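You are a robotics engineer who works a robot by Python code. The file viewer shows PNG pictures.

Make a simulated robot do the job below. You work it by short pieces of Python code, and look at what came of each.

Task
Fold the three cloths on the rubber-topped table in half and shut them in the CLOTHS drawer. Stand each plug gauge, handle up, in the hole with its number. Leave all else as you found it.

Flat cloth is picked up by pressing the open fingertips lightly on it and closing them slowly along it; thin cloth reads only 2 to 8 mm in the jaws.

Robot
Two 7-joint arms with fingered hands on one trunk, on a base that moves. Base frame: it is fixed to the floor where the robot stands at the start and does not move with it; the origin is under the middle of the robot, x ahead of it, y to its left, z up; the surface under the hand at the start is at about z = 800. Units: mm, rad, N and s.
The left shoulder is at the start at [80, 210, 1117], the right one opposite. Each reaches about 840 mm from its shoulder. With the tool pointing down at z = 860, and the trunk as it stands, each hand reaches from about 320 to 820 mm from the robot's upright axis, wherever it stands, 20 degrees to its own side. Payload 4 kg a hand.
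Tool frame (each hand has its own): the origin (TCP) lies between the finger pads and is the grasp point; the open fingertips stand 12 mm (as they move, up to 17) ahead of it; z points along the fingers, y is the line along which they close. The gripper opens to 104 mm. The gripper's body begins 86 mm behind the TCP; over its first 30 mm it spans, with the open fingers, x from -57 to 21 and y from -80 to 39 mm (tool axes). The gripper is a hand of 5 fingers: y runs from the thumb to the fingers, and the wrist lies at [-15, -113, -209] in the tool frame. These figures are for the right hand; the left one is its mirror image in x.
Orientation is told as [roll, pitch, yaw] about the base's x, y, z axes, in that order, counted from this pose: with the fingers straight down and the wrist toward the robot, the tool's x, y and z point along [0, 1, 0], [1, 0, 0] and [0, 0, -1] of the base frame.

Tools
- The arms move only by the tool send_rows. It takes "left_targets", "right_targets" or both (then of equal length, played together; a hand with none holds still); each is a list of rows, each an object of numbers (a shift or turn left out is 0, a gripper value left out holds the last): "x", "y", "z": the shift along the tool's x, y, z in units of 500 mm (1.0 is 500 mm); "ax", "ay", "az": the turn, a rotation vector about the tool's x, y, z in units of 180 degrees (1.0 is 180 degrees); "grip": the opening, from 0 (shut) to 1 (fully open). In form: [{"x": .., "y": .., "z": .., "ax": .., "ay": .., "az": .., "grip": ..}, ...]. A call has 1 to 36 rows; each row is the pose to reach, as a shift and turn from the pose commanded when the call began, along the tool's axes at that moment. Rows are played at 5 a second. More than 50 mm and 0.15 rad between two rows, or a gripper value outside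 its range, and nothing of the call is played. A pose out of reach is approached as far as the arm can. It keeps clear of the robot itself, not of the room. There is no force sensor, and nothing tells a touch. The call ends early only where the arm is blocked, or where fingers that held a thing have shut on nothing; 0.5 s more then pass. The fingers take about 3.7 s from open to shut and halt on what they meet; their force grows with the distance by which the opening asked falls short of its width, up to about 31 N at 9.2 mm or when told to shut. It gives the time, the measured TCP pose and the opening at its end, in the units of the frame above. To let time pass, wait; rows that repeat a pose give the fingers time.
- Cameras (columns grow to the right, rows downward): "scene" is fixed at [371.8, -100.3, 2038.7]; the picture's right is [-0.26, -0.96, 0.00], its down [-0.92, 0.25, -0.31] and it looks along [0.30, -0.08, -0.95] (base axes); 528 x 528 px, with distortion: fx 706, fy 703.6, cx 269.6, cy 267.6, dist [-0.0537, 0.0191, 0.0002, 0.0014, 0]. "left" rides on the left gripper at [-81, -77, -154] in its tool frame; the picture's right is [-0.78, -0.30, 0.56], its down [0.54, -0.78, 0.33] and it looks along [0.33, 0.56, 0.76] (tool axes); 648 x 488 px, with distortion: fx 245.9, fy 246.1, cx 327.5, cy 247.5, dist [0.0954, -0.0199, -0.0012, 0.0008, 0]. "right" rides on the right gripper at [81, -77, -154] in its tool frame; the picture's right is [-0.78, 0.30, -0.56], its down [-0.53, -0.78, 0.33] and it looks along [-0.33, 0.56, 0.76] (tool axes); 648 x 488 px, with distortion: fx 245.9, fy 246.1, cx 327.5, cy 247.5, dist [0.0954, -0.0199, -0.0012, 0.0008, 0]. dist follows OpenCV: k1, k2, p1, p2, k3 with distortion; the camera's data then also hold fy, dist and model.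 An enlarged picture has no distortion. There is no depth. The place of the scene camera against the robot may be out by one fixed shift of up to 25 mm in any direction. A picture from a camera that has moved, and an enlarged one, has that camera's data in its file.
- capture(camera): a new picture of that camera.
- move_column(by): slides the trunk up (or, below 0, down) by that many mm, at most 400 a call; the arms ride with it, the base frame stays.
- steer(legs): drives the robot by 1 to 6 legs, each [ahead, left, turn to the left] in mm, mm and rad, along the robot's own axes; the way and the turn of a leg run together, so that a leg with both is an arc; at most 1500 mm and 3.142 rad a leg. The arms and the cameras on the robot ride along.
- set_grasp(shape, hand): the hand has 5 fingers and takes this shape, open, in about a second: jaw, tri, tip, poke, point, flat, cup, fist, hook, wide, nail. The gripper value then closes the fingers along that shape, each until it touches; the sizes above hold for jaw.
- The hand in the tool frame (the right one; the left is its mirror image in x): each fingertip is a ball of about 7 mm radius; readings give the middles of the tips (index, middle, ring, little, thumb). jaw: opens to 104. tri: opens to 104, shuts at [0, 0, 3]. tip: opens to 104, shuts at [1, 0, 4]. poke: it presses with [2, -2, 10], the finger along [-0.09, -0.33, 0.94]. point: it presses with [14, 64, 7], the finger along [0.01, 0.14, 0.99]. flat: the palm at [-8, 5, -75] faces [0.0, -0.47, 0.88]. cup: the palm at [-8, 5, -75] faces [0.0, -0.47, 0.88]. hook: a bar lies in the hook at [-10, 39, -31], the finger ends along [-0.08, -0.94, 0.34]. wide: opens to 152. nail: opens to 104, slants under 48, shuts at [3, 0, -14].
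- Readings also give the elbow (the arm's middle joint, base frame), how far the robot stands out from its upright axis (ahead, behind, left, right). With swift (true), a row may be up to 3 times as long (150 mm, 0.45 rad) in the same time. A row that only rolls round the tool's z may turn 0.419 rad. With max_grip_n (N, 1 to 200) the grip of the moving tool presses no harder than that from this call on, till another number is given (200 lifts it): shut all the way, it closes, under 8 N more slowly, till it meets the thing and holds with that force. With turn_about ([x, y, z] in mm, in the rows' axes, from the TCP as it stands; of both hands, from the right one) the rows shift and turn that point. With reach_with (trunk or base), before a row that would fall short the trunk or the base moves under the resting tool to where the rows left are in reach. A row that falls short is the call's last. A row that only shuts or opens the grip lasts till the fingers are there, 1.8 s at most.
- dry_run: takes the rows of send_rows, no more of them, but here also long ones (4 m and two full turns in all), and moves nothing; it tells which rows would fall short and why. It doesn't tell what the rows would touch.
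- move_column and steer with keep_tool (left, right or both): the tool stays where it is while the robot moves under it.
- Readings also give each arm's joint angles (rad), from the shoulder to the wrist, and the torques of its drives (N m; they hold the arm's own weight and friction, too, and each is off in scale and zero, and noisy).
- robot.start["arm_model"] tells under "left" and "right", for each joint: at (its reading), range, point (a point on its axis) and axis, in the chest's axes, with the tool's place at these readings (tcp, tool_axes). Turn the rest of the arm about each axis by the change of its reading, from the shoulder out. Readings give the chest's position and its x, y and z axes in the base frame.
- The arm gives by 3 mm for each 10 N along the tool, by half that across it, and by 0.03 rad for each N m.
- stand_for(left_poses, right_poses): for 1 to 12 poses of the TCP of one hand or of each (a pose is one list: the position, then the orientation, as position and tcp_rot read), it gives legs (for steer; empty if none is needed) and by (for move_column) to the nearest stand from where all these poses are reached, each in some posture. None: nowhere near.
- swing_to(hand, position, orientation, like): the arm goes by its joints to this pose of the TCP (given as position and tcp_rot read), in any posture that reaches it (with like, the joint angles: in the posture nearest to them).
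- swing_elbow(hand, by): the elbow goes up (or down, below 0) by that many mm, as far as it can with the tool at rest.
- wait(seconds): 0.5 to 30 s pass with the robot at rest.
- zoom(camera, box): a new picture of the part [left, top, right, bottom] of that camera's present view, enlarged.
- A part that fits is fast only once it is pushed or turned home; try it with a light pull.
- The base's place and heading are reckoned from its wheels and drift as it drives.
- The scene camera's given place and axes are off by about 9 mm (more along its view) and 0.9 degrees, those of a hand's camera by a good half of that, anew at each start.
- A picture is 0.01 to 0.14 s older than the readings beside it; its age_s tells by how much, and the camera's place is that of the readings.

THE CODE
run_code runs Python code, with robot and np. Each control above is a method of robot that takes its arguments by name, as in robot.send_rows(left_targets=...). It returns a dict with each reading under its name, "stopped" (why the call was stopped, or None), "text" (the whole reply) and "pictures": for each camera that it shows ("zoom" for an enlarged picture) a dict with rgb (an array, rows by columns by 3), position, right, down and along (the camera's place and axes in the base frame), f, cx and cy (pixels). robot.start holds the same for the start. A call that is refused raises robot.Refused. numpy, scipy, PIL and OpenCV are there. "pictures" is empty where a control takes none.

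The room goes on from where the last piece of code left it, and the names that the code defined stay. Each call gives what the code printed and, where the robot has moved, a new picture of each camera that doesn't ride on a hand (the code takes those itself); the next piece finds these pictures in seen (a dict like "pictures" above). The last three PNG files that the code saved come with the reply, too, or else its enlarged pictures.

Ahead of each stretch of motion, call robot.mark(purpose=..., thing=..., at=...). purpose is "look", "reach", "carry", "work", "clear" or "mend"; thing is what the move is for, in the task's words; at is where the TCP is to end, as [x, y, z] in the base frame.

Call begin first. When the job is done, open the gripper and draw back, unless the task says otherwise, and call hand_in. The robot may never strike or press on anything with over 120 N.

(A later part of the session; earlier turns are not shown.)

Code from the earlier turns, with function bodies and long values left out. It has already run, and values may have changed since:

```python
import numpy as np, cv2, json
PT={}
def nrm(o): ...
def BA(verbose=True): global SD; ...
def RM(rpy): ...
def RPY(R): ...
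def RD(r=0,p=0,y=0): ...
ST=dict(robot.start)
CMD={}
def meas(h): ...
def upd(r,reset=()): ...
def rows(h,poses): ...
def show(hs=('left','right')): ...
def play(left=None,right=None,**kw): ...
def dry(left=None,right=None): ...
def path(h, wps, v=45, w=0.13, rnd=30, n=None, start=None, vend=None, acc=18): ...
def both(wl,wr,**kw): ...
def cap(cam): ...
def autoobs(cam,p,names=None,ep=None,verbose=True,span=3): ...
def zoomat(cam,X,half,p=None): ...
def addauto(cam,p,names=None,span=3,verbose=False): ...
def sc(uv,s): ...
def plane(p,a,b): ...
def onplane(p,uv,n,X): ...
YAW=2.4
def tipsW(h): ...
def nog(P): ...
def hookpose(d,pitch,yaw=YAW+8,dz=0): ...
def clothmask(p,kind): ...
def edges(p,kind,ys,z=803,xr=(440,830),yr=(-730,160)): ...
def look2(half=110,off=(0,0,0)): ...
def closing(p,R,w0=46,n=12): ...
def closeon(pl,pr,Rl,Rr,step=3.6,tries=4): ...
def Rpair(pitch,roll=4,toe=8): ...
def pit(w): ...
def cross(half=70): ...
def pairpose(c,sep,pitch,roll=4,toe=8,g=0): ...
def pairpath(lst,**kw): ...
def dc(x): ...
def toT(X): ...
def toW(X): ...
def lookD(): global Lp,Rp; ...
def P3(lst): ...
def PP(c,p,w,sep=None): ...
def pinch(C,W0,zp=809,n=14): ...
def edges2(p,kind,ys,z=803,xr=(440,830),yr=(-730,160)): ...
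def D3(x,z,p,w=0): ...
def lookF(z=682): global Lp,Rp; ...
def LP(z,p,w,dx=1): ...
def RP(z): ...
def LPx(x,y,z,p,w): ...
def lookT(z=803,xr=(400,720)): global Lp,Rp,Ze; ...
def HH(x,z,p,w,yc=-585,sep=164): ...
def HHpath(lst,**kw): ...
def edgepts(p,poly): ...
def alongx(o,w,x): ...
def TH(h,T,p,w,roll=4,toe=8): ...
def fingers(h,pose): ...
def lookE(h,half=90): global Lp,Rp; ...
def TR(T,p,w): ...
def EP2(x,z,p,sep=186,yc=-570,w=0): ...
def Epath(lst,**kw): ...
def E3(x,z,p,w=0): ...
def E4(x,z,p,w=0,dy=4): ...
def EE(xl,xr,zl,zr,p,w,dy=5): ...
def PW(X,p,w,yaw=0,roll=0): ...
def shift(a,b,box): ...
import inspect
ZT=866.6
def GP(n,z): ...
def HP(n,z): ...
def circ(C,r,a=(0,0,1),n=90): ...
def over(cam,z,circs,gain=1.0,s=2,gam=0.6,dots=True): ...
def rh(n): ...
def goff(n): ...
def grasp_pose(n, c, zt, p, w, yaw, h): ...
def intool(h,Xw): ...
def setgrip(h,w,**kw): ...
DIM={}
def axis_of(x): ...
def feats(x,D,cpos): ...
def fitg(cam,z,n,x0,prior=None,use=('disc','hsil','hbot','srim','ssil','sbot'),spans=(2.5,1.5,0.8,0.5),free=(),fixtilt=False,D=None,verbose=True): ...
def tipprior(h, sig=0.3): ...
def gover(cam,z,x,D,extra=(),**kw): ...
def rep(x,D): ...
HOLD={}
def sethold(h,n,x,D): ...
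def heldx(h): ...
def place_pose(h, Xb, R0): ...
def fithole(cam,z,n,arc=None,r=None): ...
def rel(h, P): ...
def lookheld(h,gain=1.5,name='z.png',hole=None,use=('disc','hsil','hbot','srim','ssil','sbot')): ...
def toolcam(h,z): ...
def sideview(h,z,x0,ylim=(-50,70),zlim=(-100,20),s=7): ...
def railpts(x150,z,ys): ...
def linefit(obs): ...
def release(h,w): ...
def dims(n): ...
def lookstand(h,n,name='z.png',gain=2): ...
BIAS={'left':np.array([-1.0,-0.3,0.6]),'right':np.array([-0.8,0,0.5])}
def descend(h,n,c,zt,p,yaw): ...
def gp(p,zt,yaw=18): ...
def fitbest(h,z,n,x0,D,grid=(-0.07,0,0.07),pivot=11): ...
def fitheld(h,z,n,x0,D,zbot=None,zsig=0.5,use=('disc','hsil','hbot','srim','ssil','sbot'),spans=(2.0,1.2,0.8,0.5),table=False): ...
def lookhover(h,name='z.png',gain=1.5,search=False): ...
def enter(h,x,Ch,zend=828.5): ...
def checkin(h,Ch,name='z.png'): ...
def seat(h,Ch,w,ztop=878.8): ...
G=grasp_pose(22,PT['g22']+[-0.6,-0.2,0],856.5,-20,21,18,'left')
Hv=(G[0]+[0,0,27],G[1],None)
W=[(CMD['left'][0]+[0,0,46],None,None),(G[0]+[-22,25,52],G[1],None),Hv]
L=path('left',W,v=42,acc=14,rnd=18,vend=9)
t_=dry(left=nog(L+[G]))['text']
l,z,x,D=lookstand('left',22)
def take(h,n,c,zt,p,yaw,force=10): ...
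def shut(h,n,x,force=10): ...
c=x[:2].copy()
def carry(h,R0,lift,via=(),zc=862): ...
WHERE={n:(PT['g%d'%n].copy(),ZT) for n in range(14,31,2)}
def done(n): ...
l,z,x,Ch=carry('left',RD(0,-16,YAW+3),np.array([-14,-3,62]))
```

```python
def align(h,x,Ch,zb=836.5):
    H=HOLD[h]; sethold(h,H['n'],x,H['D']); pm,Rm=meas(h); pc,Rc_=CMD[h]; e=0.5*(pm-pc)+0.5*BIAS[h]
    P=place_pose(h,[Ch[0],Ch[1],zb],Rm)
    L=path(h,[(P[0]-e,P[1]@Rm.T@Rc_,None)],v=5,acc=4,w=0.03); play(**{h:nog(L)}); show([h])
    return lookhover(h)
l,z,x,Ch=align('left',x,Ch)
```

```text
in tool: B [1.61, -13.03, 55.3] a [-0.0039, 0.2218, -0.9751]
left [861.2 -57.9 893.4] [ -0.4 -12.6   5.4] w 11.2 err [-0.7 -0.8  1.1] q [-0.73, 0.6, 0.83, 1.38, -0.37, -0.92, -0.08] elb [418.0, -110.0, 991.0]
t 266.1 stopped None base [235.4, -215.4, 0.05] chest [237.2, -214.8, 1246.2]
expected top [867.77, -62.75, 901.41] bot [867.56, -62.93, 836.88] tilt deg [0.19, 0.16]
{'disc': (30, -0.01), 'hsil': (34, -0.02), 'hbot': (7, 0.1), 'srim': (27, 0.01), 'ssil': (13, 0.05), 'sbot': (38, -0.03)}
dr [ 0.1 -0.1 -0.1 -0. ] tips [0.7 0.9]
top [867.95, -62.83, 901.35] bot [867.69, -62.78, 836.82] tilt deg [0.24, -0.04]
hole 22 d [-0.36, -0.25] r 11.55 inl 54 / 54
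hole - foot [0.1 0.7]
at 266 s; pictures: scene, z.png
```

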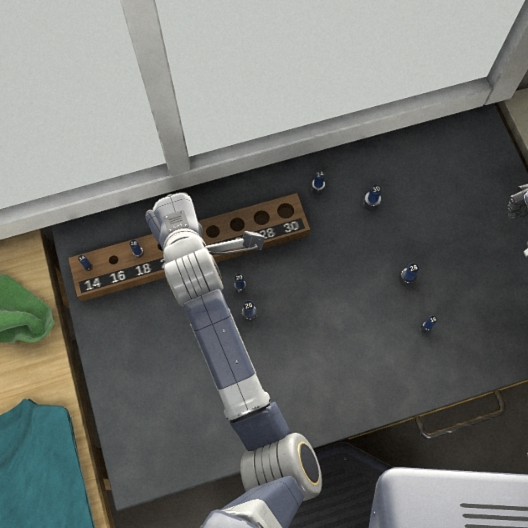

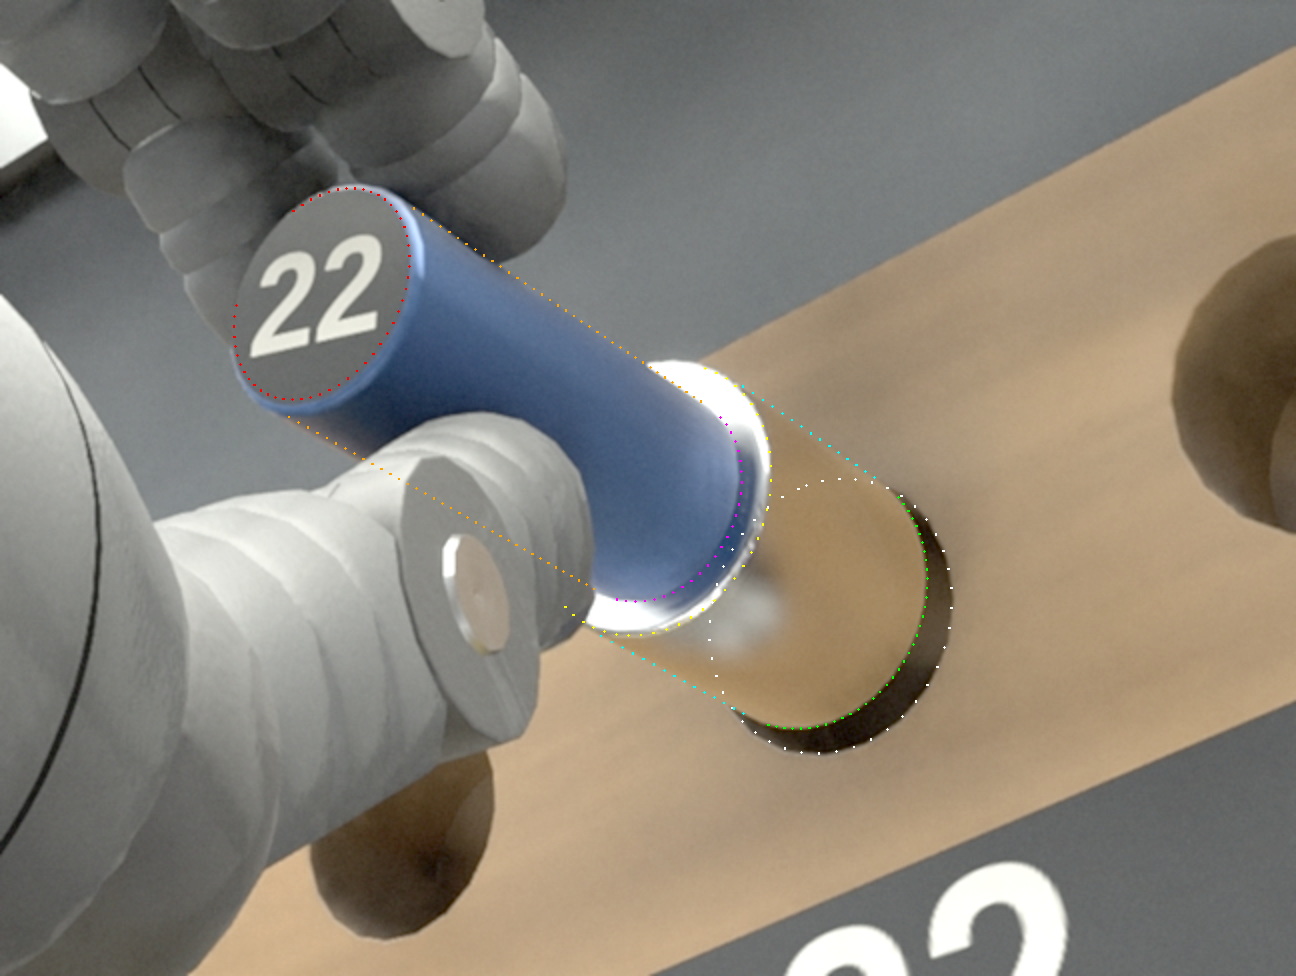

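```python
def enter(h,x,Ch,zend=828.5):
    H=HOLD[h]; sethold(h,H['n'],x,H['D']); pm,Rm=meas(h); pc,Rc_=CMD[h]; e=0.5*(pm-pc)+0.5*BIAS[h]
    zb=x[2]-H['D']['L']; W=[]
    for zz_ in (min(837.5,zb-1.2),zend):
        P=place_pose(h,[Ch[0],Ch[1],zz_],Rm); W.append((P[0]-e,P[1]@Rm.T@Rc_,None))
    L=path(h,W,v=4,acc=4,rnd=1,w=0.02); r=play(**{h:nog(L)}); e=meas(h)[0]-CMD[h][0]; print('enter err',np.round(e,1))
    z=checkin(h,Ch,'a.png'); xh=heldx(h)
    x1,_=fitg(h,z,H['n'],xh,prior=lambda x:np.array([(x[2]-xh[2])/0.05]),D=H['D'],use=('disc','hsil','srim') if H['n']>16 else ('disc','hsil','hbot'),spans=(2,1,0.5))
    d=x1-xh; print('moved in hand',np.round(d[:2],2),np.round(np.degrees(d[3:]),2))
    return (not r['stopped']) and e[2]<1.7 and np.linalg.norm(d[:2])<0.9
ok=enter('left',x,Ch)
if ok: print(seat('left',Ch,24)); done(22)
```

```text
in tool: B [1.75, -12.91, 55.39] a [-0.0075, 0.2223, -0.975]
enter err [-1.  -0.4  1.1]
expected top [867.61, -61.91, 893.25] bot [867.8, -61.95, 828.72] tilt deg [-0.17, 0.04]
hole [867.75, -62.04, 832.32]
{'disc': (38, -0.0), 'hsil': (22, 0.05), 'srim': (28, -0.03)}
moved in hand [-0.3  0.1] [-0.5  0.4]
seat err [-1.1 -0.5  1.1] top 878.8
left [860.9 -57.2 871.1] [ -0.5 -13.    5.4] w 25.2 err [-1.  -0.5  1.3] q [-0.73, 0.56, 0.84, 1.34, -0.35, -0.85, -0.07] elb [411.0, -105.0, 986.0]
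t 269.8 stopped None base [235.4, -215.4, 0.05] chest [237.0, -214.8, 1246.2]
{'disc': (40, -0.01), 'hsil': (46, 0.06), 'hbot': (2, -0.05), 'srim': (22, 0.06)}
top [867.87, -62.16, 879.05] bot [867.87, -62.16, 814.52] tilt deg [-0.0, 0.0]
True
at 270 s; pictures: scene, a.png, z.png
```

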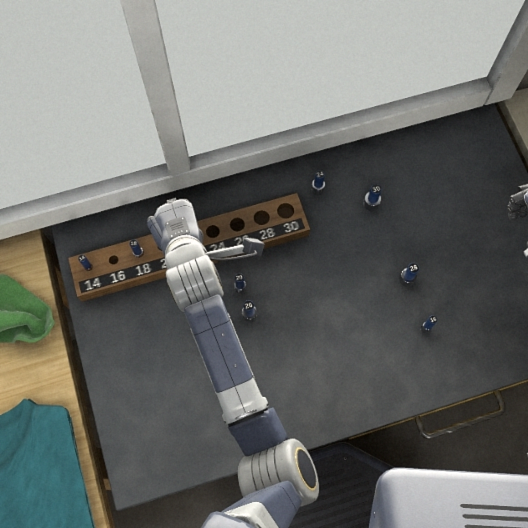

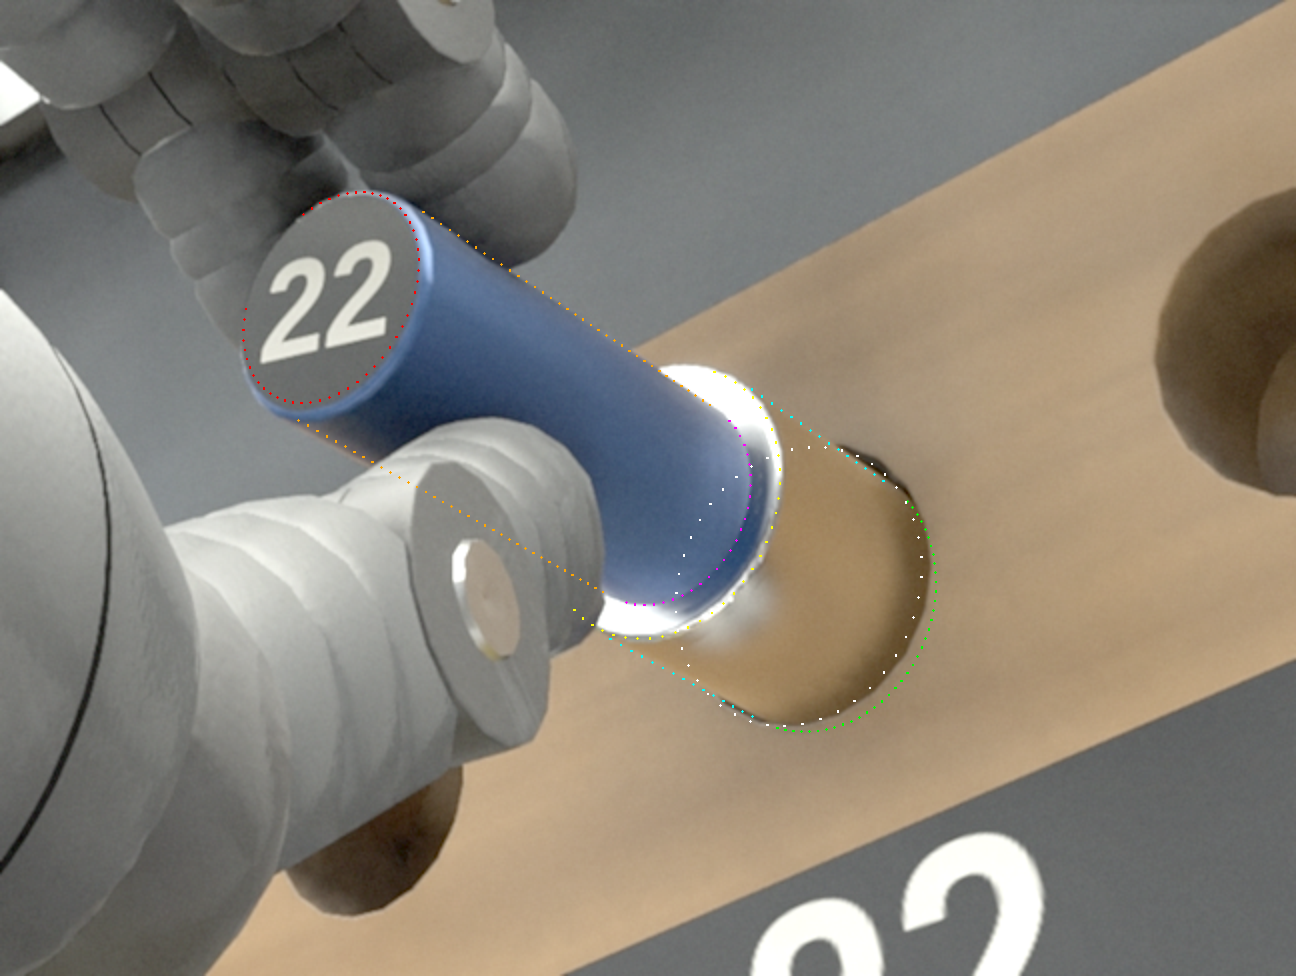

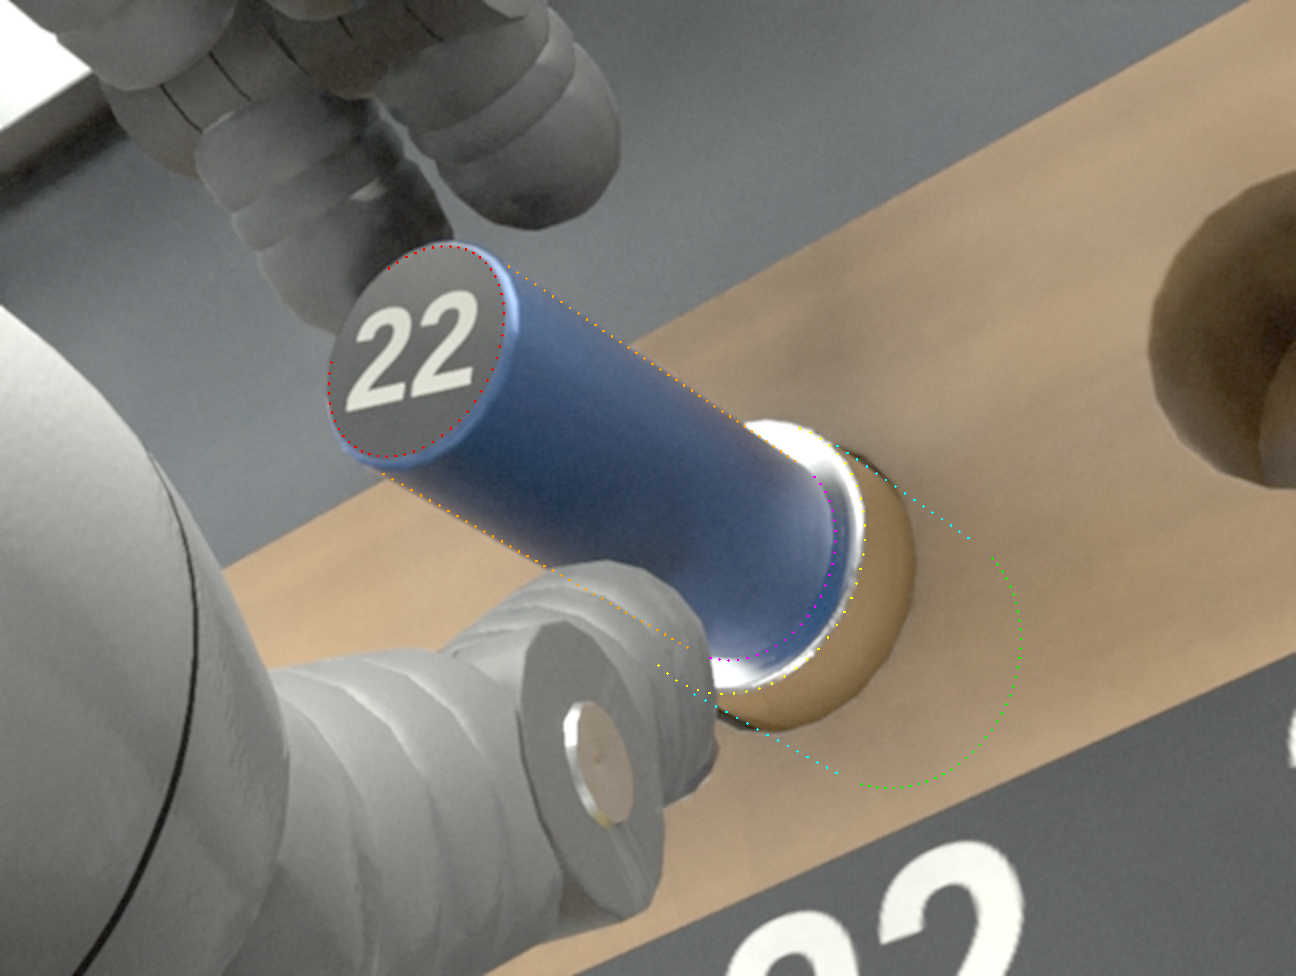

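```python
def goto(h,n,yaw,p=0,w=None,via=(),up=46,other=None,zt=855.5):
    G=grasp_pose(n,PT['g%d'%n]+([-0.4,-0.2,0] if h=='left' else [0,0,0]),zt,p,25,yaw,h); g=None if w is None else w/104
    Hv=(G[0]+[0,0,26]-BIAS[h],G[1],g); p0=CMD[h][0]
    W=([(p0+[0,0,up],None,None)] if up else [])+list(via)+[(G[0]+[0,0,54],G[1],g),Hv]
    L=path(h,W,v=42,acc=14,rnd=18,vend=9)
    if w is None: L=nog(L)
    mv={h:L}
    if other: o='left' if h=='right' else 'right'; mv[o]=path(o,other,n=len(L),rnd=18)
    t_=dry(**mv)['text']; print(len(L),t_[:22]); assert t_.startswith('every'),t_
    robot.mark(purpose='reach',thing='plug gauge %d'%n,at=G[0].tolist())
    play(**mv); show([h]); print(ST[h+'_fingertips'])
    l,z,x,D=lookstand(h,n); DIM[n]=D; return x[:2].copy()
c=goto('left',20,-18)
```

```text
9 every row is in reach

left [ 753.7 -125.6  884.1] [  0.1   0.  -15.6] w 25.8 err [-1.1 -0.4  0.3] q [-0.89, 0.46, 0.81, 1.63, -0.15, -1.31, -0.31] elb [373.0, -99.0, 971.0]
t 272.2 stopped None base [235.4, -215.4, 0.05] chest [236.7, -214.8, 1245.8]
[[-8.3, 18.9, 4.7], [8.9, 19.0, 4.8], [25.0, -6.2, -55.4], [36.9, -8.0, -61.5], [1.1, -20.3, 3.2]]
{'disc': (50, -0.0), 'hsil': (50, -0.03), 'hbot': (4, 0.09), 'srim': (28, 0.01), 'ssil': (17, 0.02), 'sbot': (38, 0.0)}
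d [0.06, -0.99] {'rd': 7.16, 'rh': 7.83, 'Lh': 40.44, 'L': 64.45, 'rs': 10.0, 'rr': 9.84}
at 272 s; pictures: scene, z.png
```

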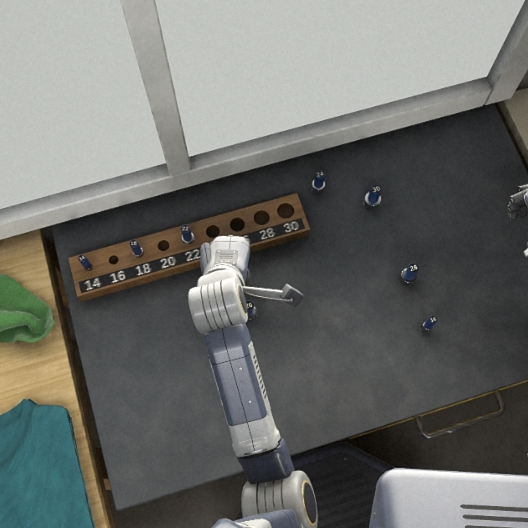

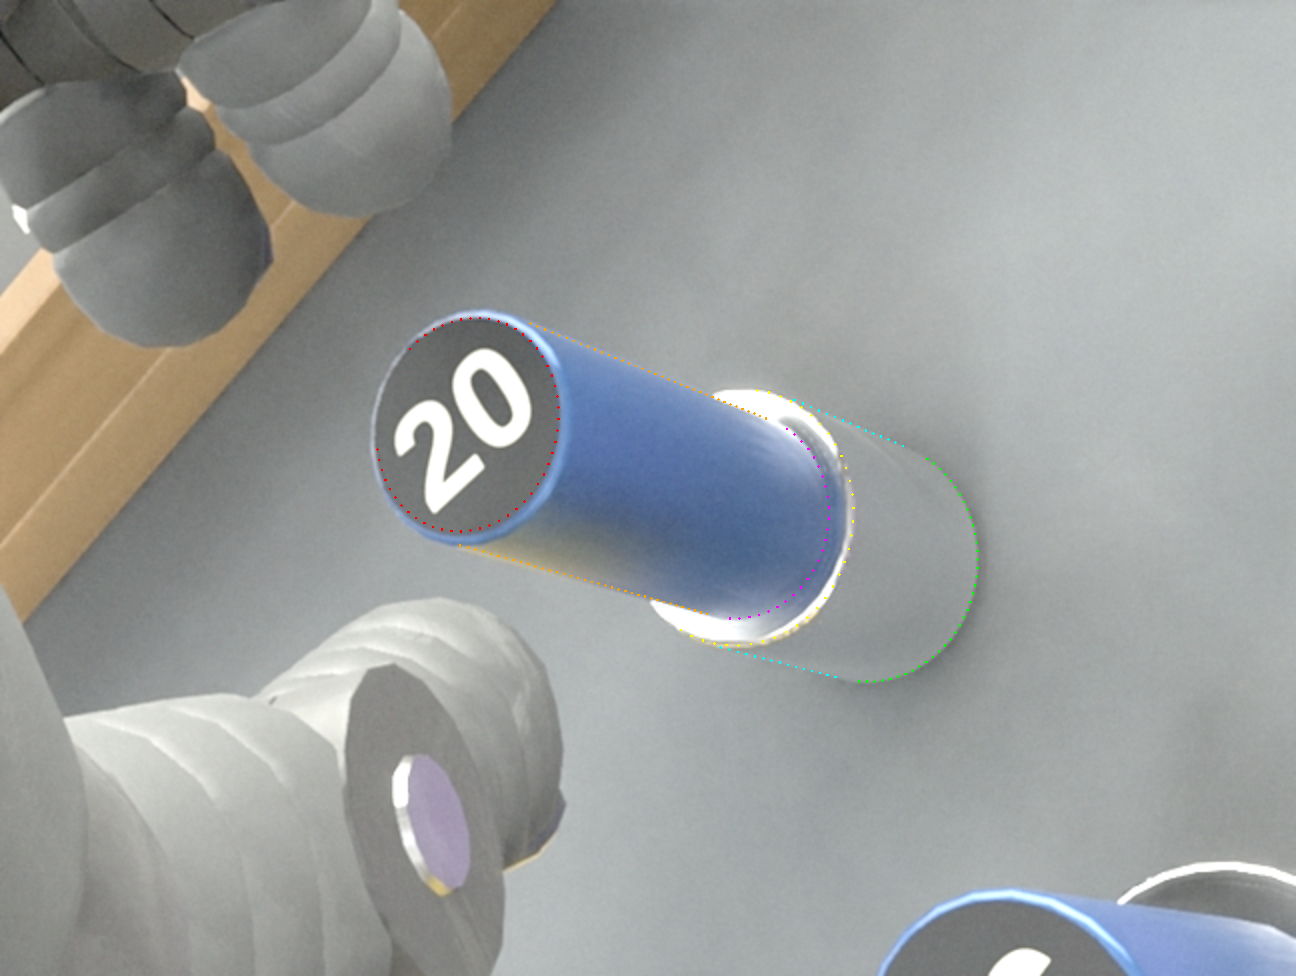

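```python
x=take('left',20,c,855.5,-3,-18)
```

```text
{'disc': (44, -0.07), 'hsil': (45, 0.01), 'hbot': (3, 0.16), 'srim': (25, -0.05), 'ssil': (14, -0.01), 'sbot': (38, 0.04)}
err [-1.3 -0.1  0.8] want [-0.2  1.   3.4] is [0.2 0.8 3.6] [[-8.3, 18.9, 4.7], [8.9, 19.0, 4.8], [25.0, -6.2, -55.4], [36.9, -8.0, -61.5], [1.1, -20.3, 3.2]]
left [ 753.6 -126.2  859.1] [ -0.2  -3.  -15.6] w 10.1 err [-1.3 -0.2  1.1] q [-0.92, 0.37, 0.83, 1.61, -0.09, -1.18, -0.28] elb [353.0, -82.0, 961.0]
t 274.9 stopped None base [235.4, -215.4, 0.05] chest [236.7, -214.9, 1245.8]
[[-8.9, 11.0, 3.8], [8.5, 8.5, 3.4], [24.8, -7.2, -61.2], [36.0, -7.2, -67.2], [0.5, -13.1, 2.0]]
{'disc': (42, -0.02), 'hsil': (20, 0.05), 'hbot': (3, 0.16), 'srim': (23, -0.01), 'ssil': (13, 0.03), 'sbot': (38, 0.0)}
{'disc': (43, -0.0), 'hsil': (26, -0.01), 'hbot': (4, 0.11), 'srim': (24, 0.01), 'ssil': (12, -0.0), 'sbot': (38, -0.0)}
dr [ 0.1 -0.1 -0.   0. ] tips [1.7 0.8]
top [759.49, -132.46, 867.12] bot [759.05, -130.84, 802.69] tilt deg [0.39, -1.44]
in tool: B [0.5, -4.12, 56.54] a [-0.0258, 0.0653, -0.9975]
at 275 s; pictures: scene, z.png
```

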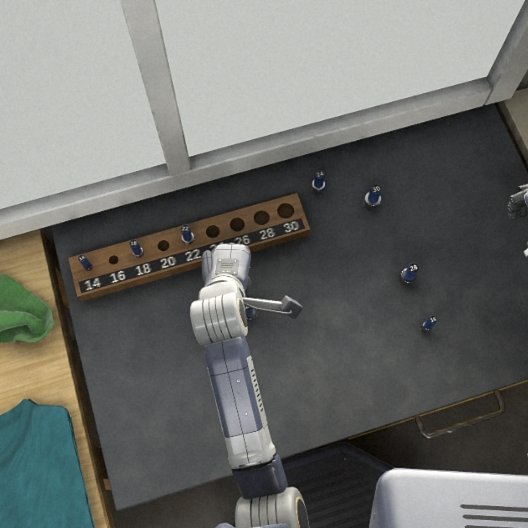

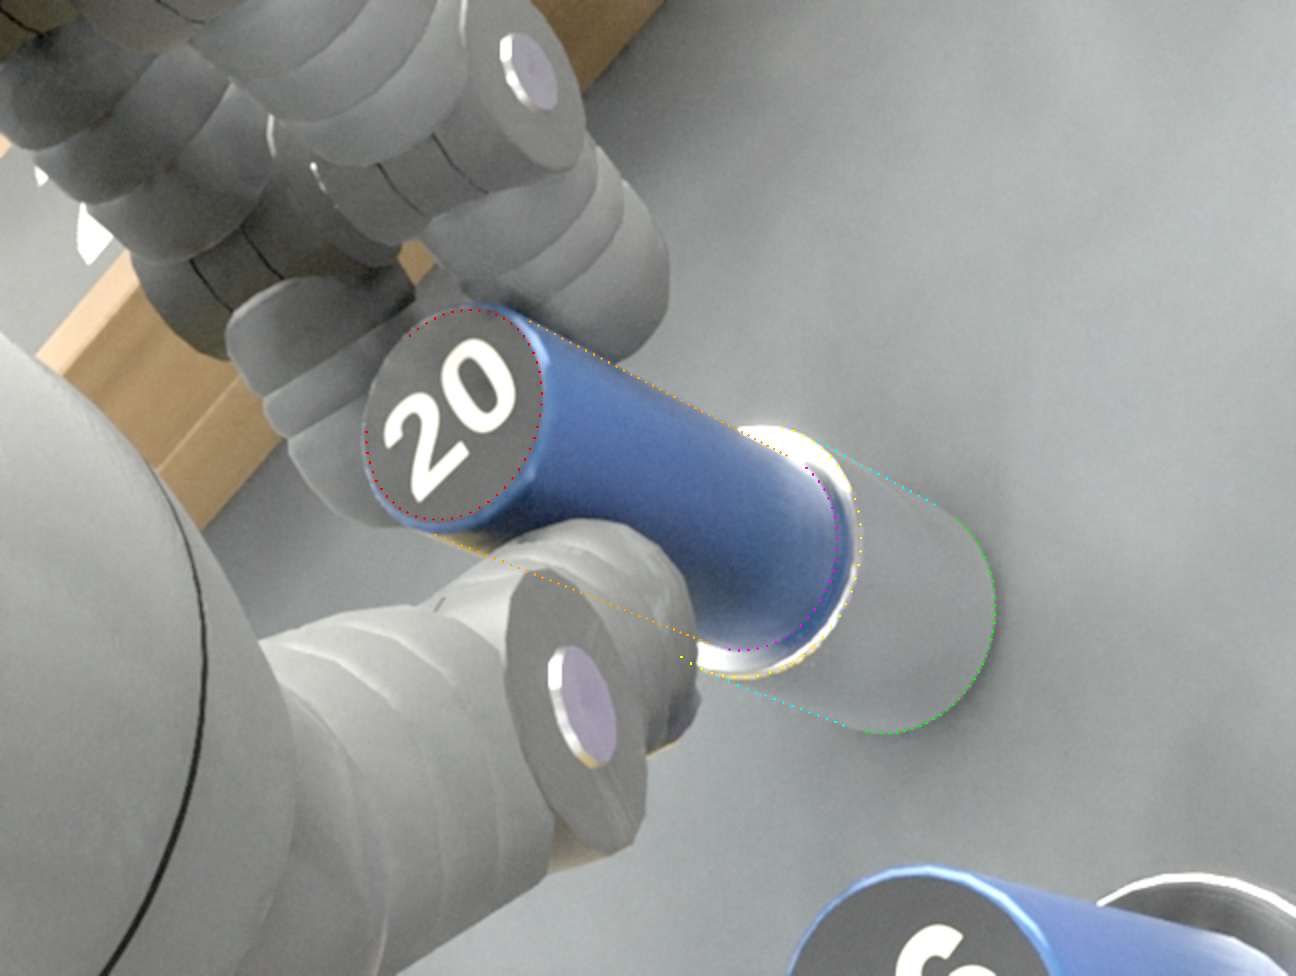

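```python
R1=RD(0,-3,YAW-5)
l,z,x,Ch=carry('left',R1,np.array([3,3,60]),via=[place_pose('left',[822,-28,862],R1)])
```

```text
10 rows; clearance (26.6, 22) every row is in reach
lef
left [858.1  -8.4 895.9] [-1.4 -3.6 -2.7] w 9.8 err [-1.5  0.3  0.1] q [-0.5, 0.71, 0.82, 1.31, -0.2, -1.16, -0.43] elb [465.0, -93.0, 1011.0]
t 277.3 stopped None base [235.4, -215.4, 0.05] chest [237.3, -214.6, 1246.3]
[[-8.2, 10.9, 3.6], [8.5, 8.5, 3.4], [24.7, -4.5, -66.0], [36.6, -5.4, -72.0], [0.5, -13.1, 2.0]]
expected top [865.18, -15.55, 903.99] bot [865.04, -15.4, 839.54] tilt deg [0.13, -0.14]
{'disc': (43, 0.0), 'hsil': (26, 0.02), 'hbot': (4, -0.14), 'srim': (26, 0.01), 'ssil': (15, 0.03), 'sbot': (38, -0.01)}
{'disc': (43, 0.0), 'hsil': (28, -0.0), 'hbot': (4, -0.19), 'srim': (25, 0.01), 'ssil': (13, 0.05), 'sbot': (38, -0.02)}
dr [ 0. -0.  0.  0.] tips [0.7 0.4]
top [865.09, -15.36, 904.0] bot [866.55, -17.05, 839.59] tilt deg [-1.3, 1.5]
hole 20 d [-0.45, -0.32] r 10.55 inl 53 / 54
hole - foot [-0.8  0.9]
at 277 s; pictures: scene, z.png
```

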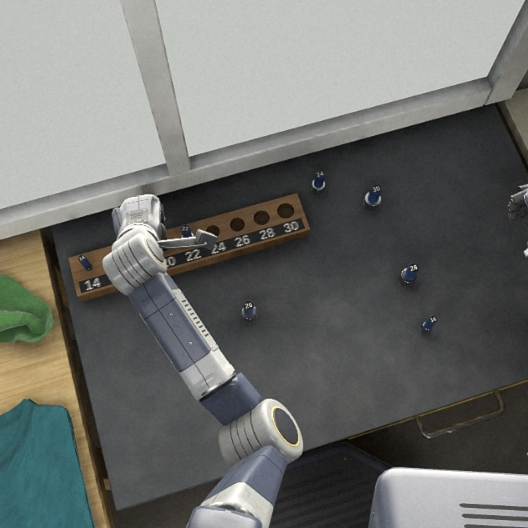

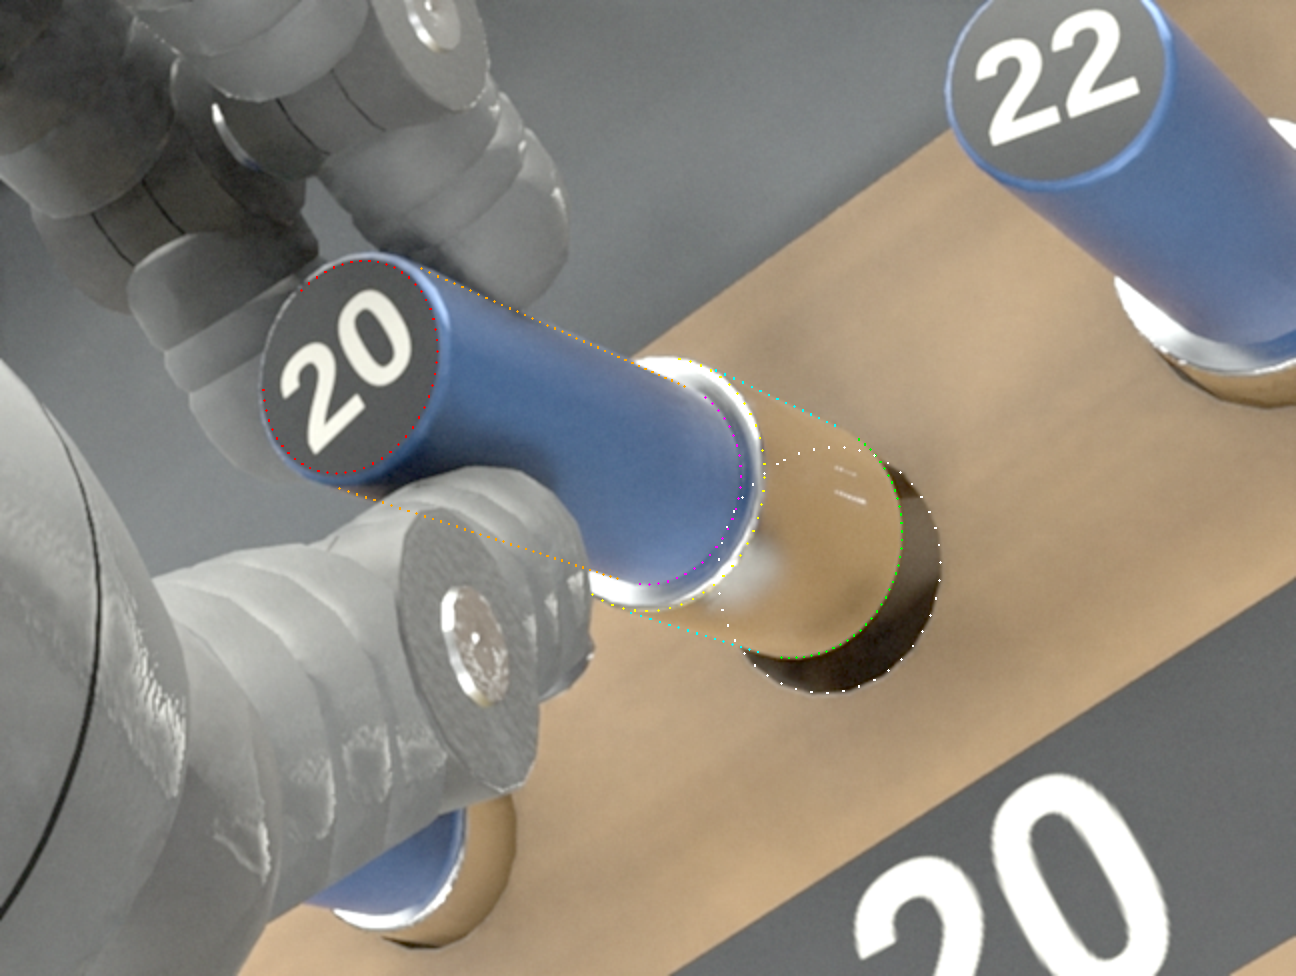

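```python
ok=enter('left',x,Ch)
if ok: print(seat('left',Ch,23)); done(20)
```

```text
in tool: B [-1.06, -2.53, 56.63] a [0.0013, 0.0389, -0.9992]
enter err [-0.4 -0.9  0.8]
expected top [866.53, -17.04, 893.39] bot [866.71, -17.3, 828.94] tilt deg [-0.16, 0.23]
hole [865.71, -16.16, 832.34]
{'disc': (42, -0.01), 'hsil': (26, 0.02), 'srim': (22, 0.02)}
moved in hand [-0.1 -0.1] [ 0.1 -0.5]
seat err [-1.1 -0.6  0.8] top 878.8
left [858.3  -8.8 871. ] [-0.2 -2.4 -2.7] w 24.6 err [-0.9 -0.5  1.1] q [-0.5, 0.7, 0.84, 1.25, -0.23, -1.11, -0.43] elb [462.0, -94.0, 1008.0]
t 281.5 stopped None base [235.4, -215.4, 0.05] chest [237.2, -214.6, 1245.9]
{'disc': (44, 0.0), 'hsil': (62, 0.1), 'hbot': (2, -0.12), 'srim': (26, -0.07)}
top [865.77, -16.23, 878.21] bot [865.77, -16.23, 813.75] tilt deg [-0.0, 0.0]
True
at 281 s; pictures: scene, a.png, z.png
```

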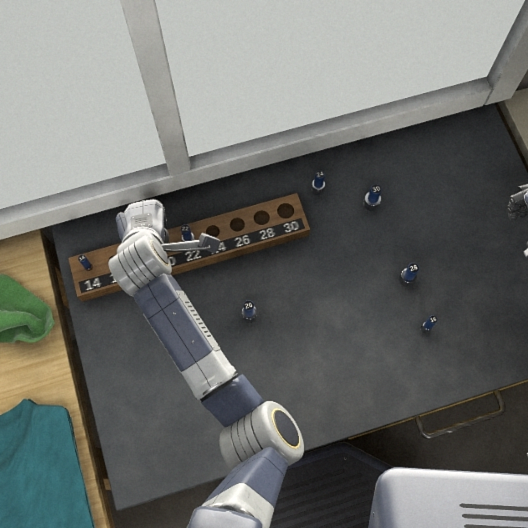

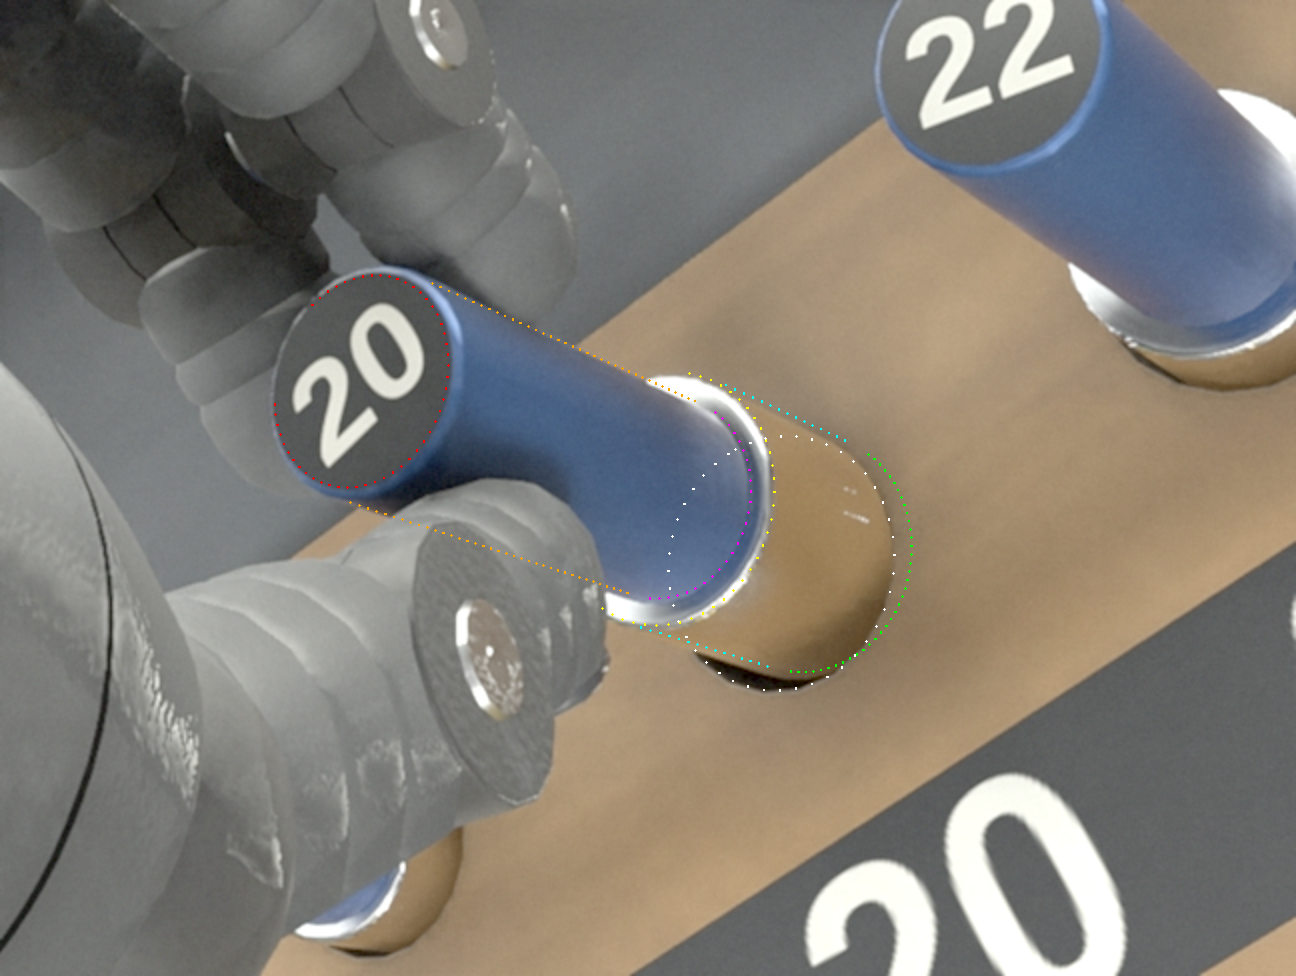

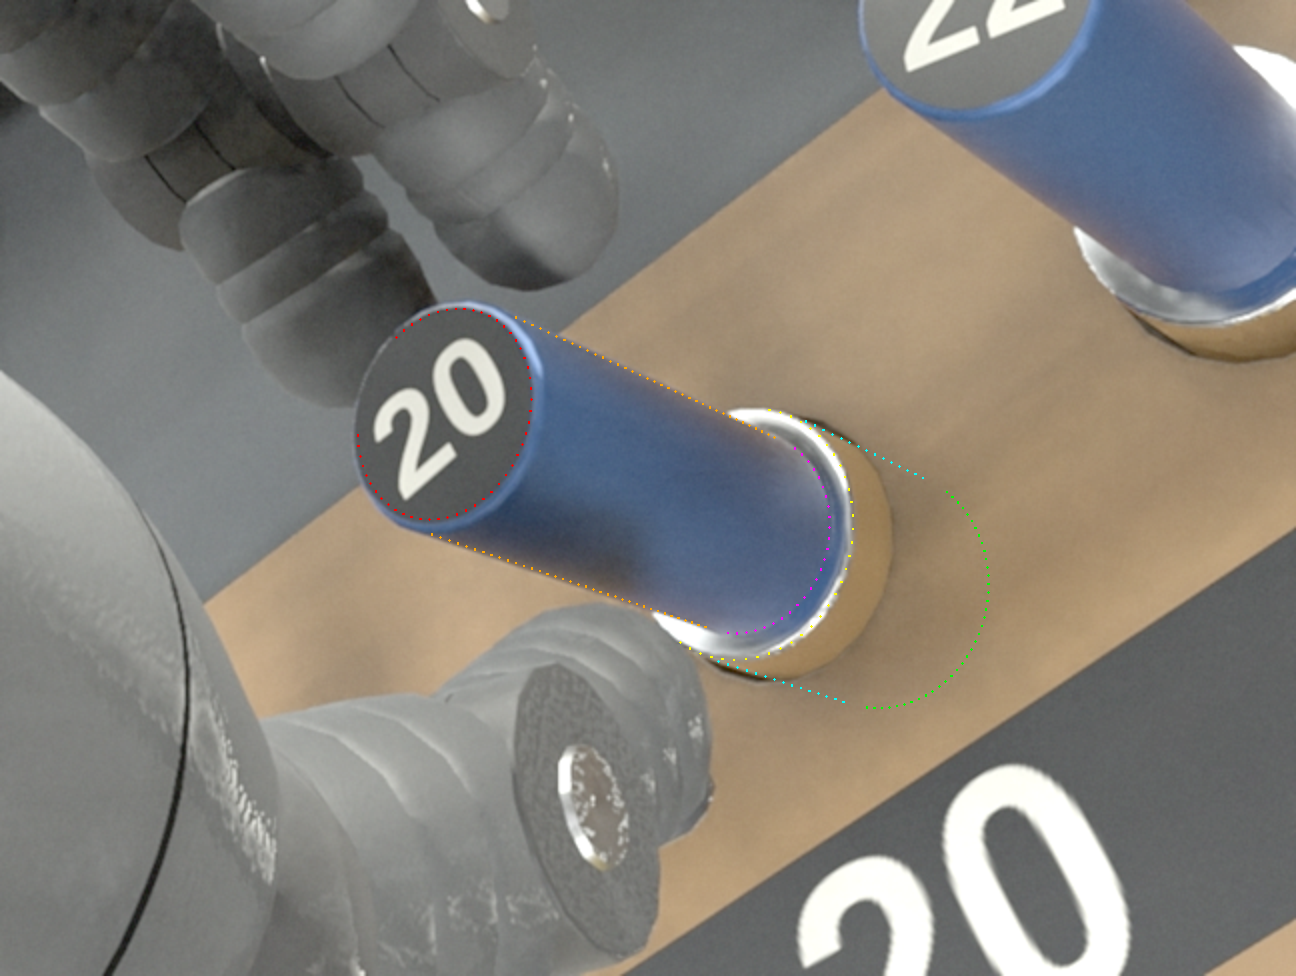

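```python
exec(inspect.getsource(enter).replace("e=0.5*(pm-pc)+0.5*BIAS[h]","e=0.1*(pm-pc)+0.9*BIAS2[h]"))
BIAS2={'left':np.array([-0.65,-0.45,0.85]),'right':np.array([-0.65,0.4,0.85])}
c=goto('left',16,-38,p=-3,up=50)
```

```text
17 every row is in reach

left [ 599.9 -423.4  884.6] [ -0.3  -2.9 -35.4] w 24.6 err [-1.8 -0.2  0.7] q [-1.45, 0.52, 0.53, 1.44, -0.42, -1.2, 0.23] elb [316.0, -133.0, 976.0]
t 285.4 stopped None base [235.4, -215.4, 0.05] chest [236.3, -215.6, 1245.8]
[[-8.5, 18.2, 4.5], [9.1, 17.7, 3.8], [24.8, -6.6, -53.9], [37.3, -8.9, -60.9], [-0.3, -19.2, 2.3]]
{'disc': (48, 0.01), 'hsil': (69, -0.01), 'hbot': (23, 0.04), 'ssil': (12, 0.14), 'sbot': (38, -0.0)}
d [0.44, -0.85] {'rd': 6.45, 'rh': 6.98, 'Lh': 40.31, 'L': 64.19, 'rs': 8.0, 'rr': 7.8}
at 285 s; pictures: scene, z.png
```

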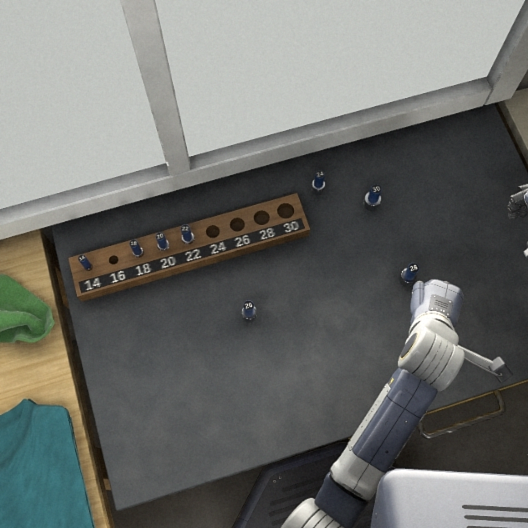

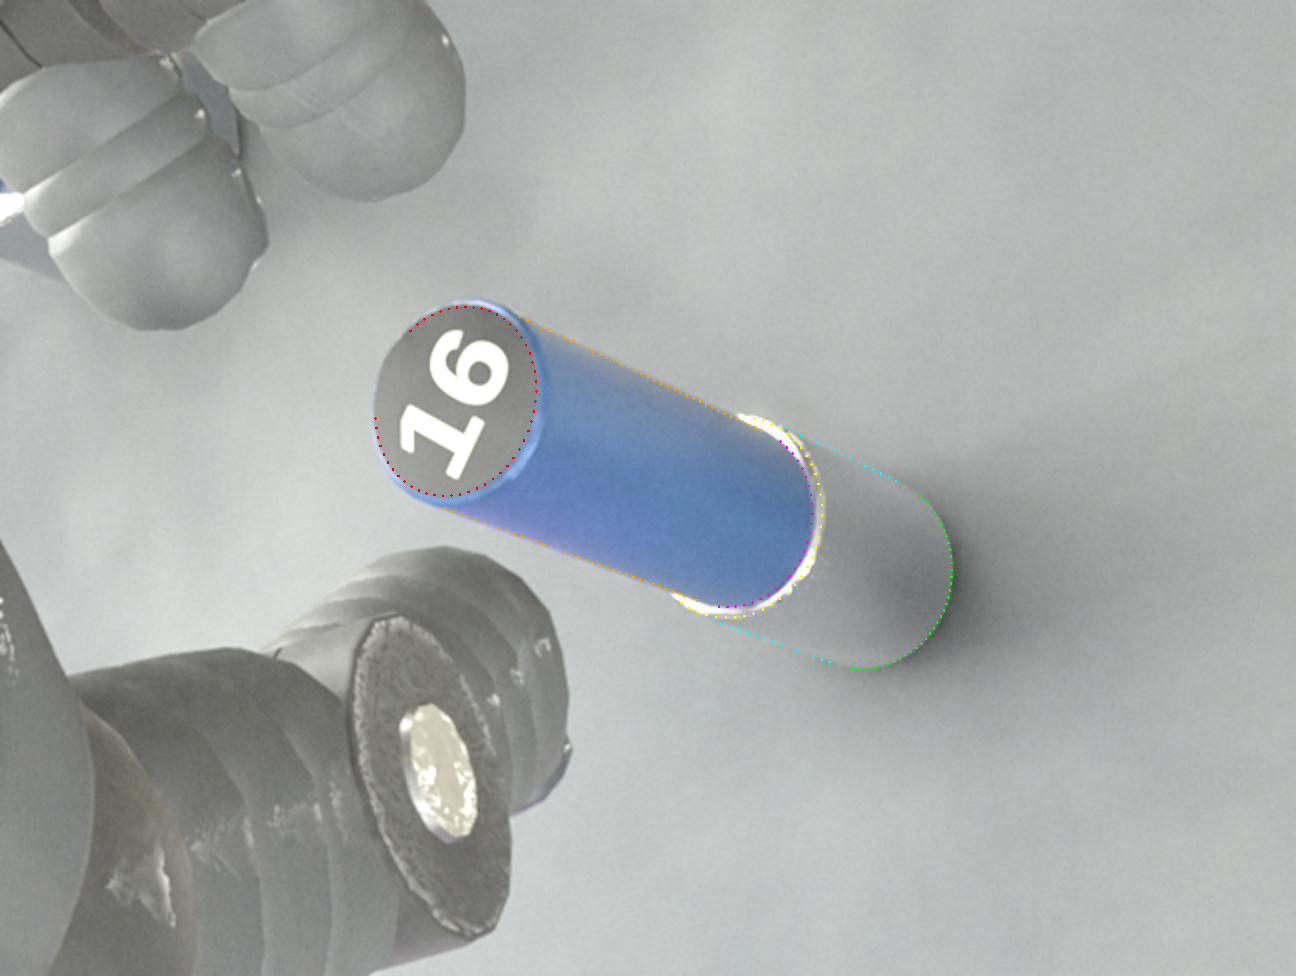

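```python
b0=BIAS['left'].copy(); BIAS['left']=np.array([-1.4,-0.2,0.7])
x=take('left',16,c,855.5,-3,-38); BIAS['left']=b0
```

```text
{'disc': (34, -0.04), 'hsil': (64, 0.02), 'hbot': (22, 0.08), 'ssil': (18, 0.1), 'sbot': (37, -0.01)}
err [-1.   0.2  0.4] want [-0.2  1.1  3.4] is [-0.4  0.9  3.1] [[-8.5, 18.2, 4.5], [9.1, 17.7, 3.8], [24.8, -6.6, -53.9], [37.3, -8.9, -60.9], [-0.3, -19.2, 2.3]]
left [ 601.6 -423.8  858.6] [ -0.3  -2.9 -35.4] w 8.7 err [-1.1  0.1  0.6] q [-1.44, 0.48, 0.53, 1.39, -0.41, -1.13, 0.25] elb [316.0, -124.0, 972.0]
t 288.1 stopped None base [235.4, -215.4, 0.05] chest [236.3, -215.6, 1245.8]
[[-8.2, 8.7, 4.1], [7.6, 8.8, 3.9], [25.7, -7.2, -59.8], [36.5, -8.0, -65.5], [-0.1, -11.2, 1.7]]
{'disc': (34, -0.03), 'hsil': (35, 0.09), 'hbot': (17, 0.17), 'ssil': (18, 0.09), 'sbot': (38, -0.01)}
{'disc': (41, -0.0), 'hsil': (37, 0.01), 'hbot': (18, 0.04), 'ssil': (17, 0.01), 'sbot': (38, 0.01)}
dr [ 0.1 -0.1 -0.1] tips [1.1 0.7]
top [605.79, -427.63, 866.97] bot [604.87, -427.04, 802.8] tilt deg [0.81, -0.53]
in tool: B [0.44, -3.73, 55.82] a [-0.0038, 0.0677, -0.9977]
at 288 s; pictures: scene, z.png
```

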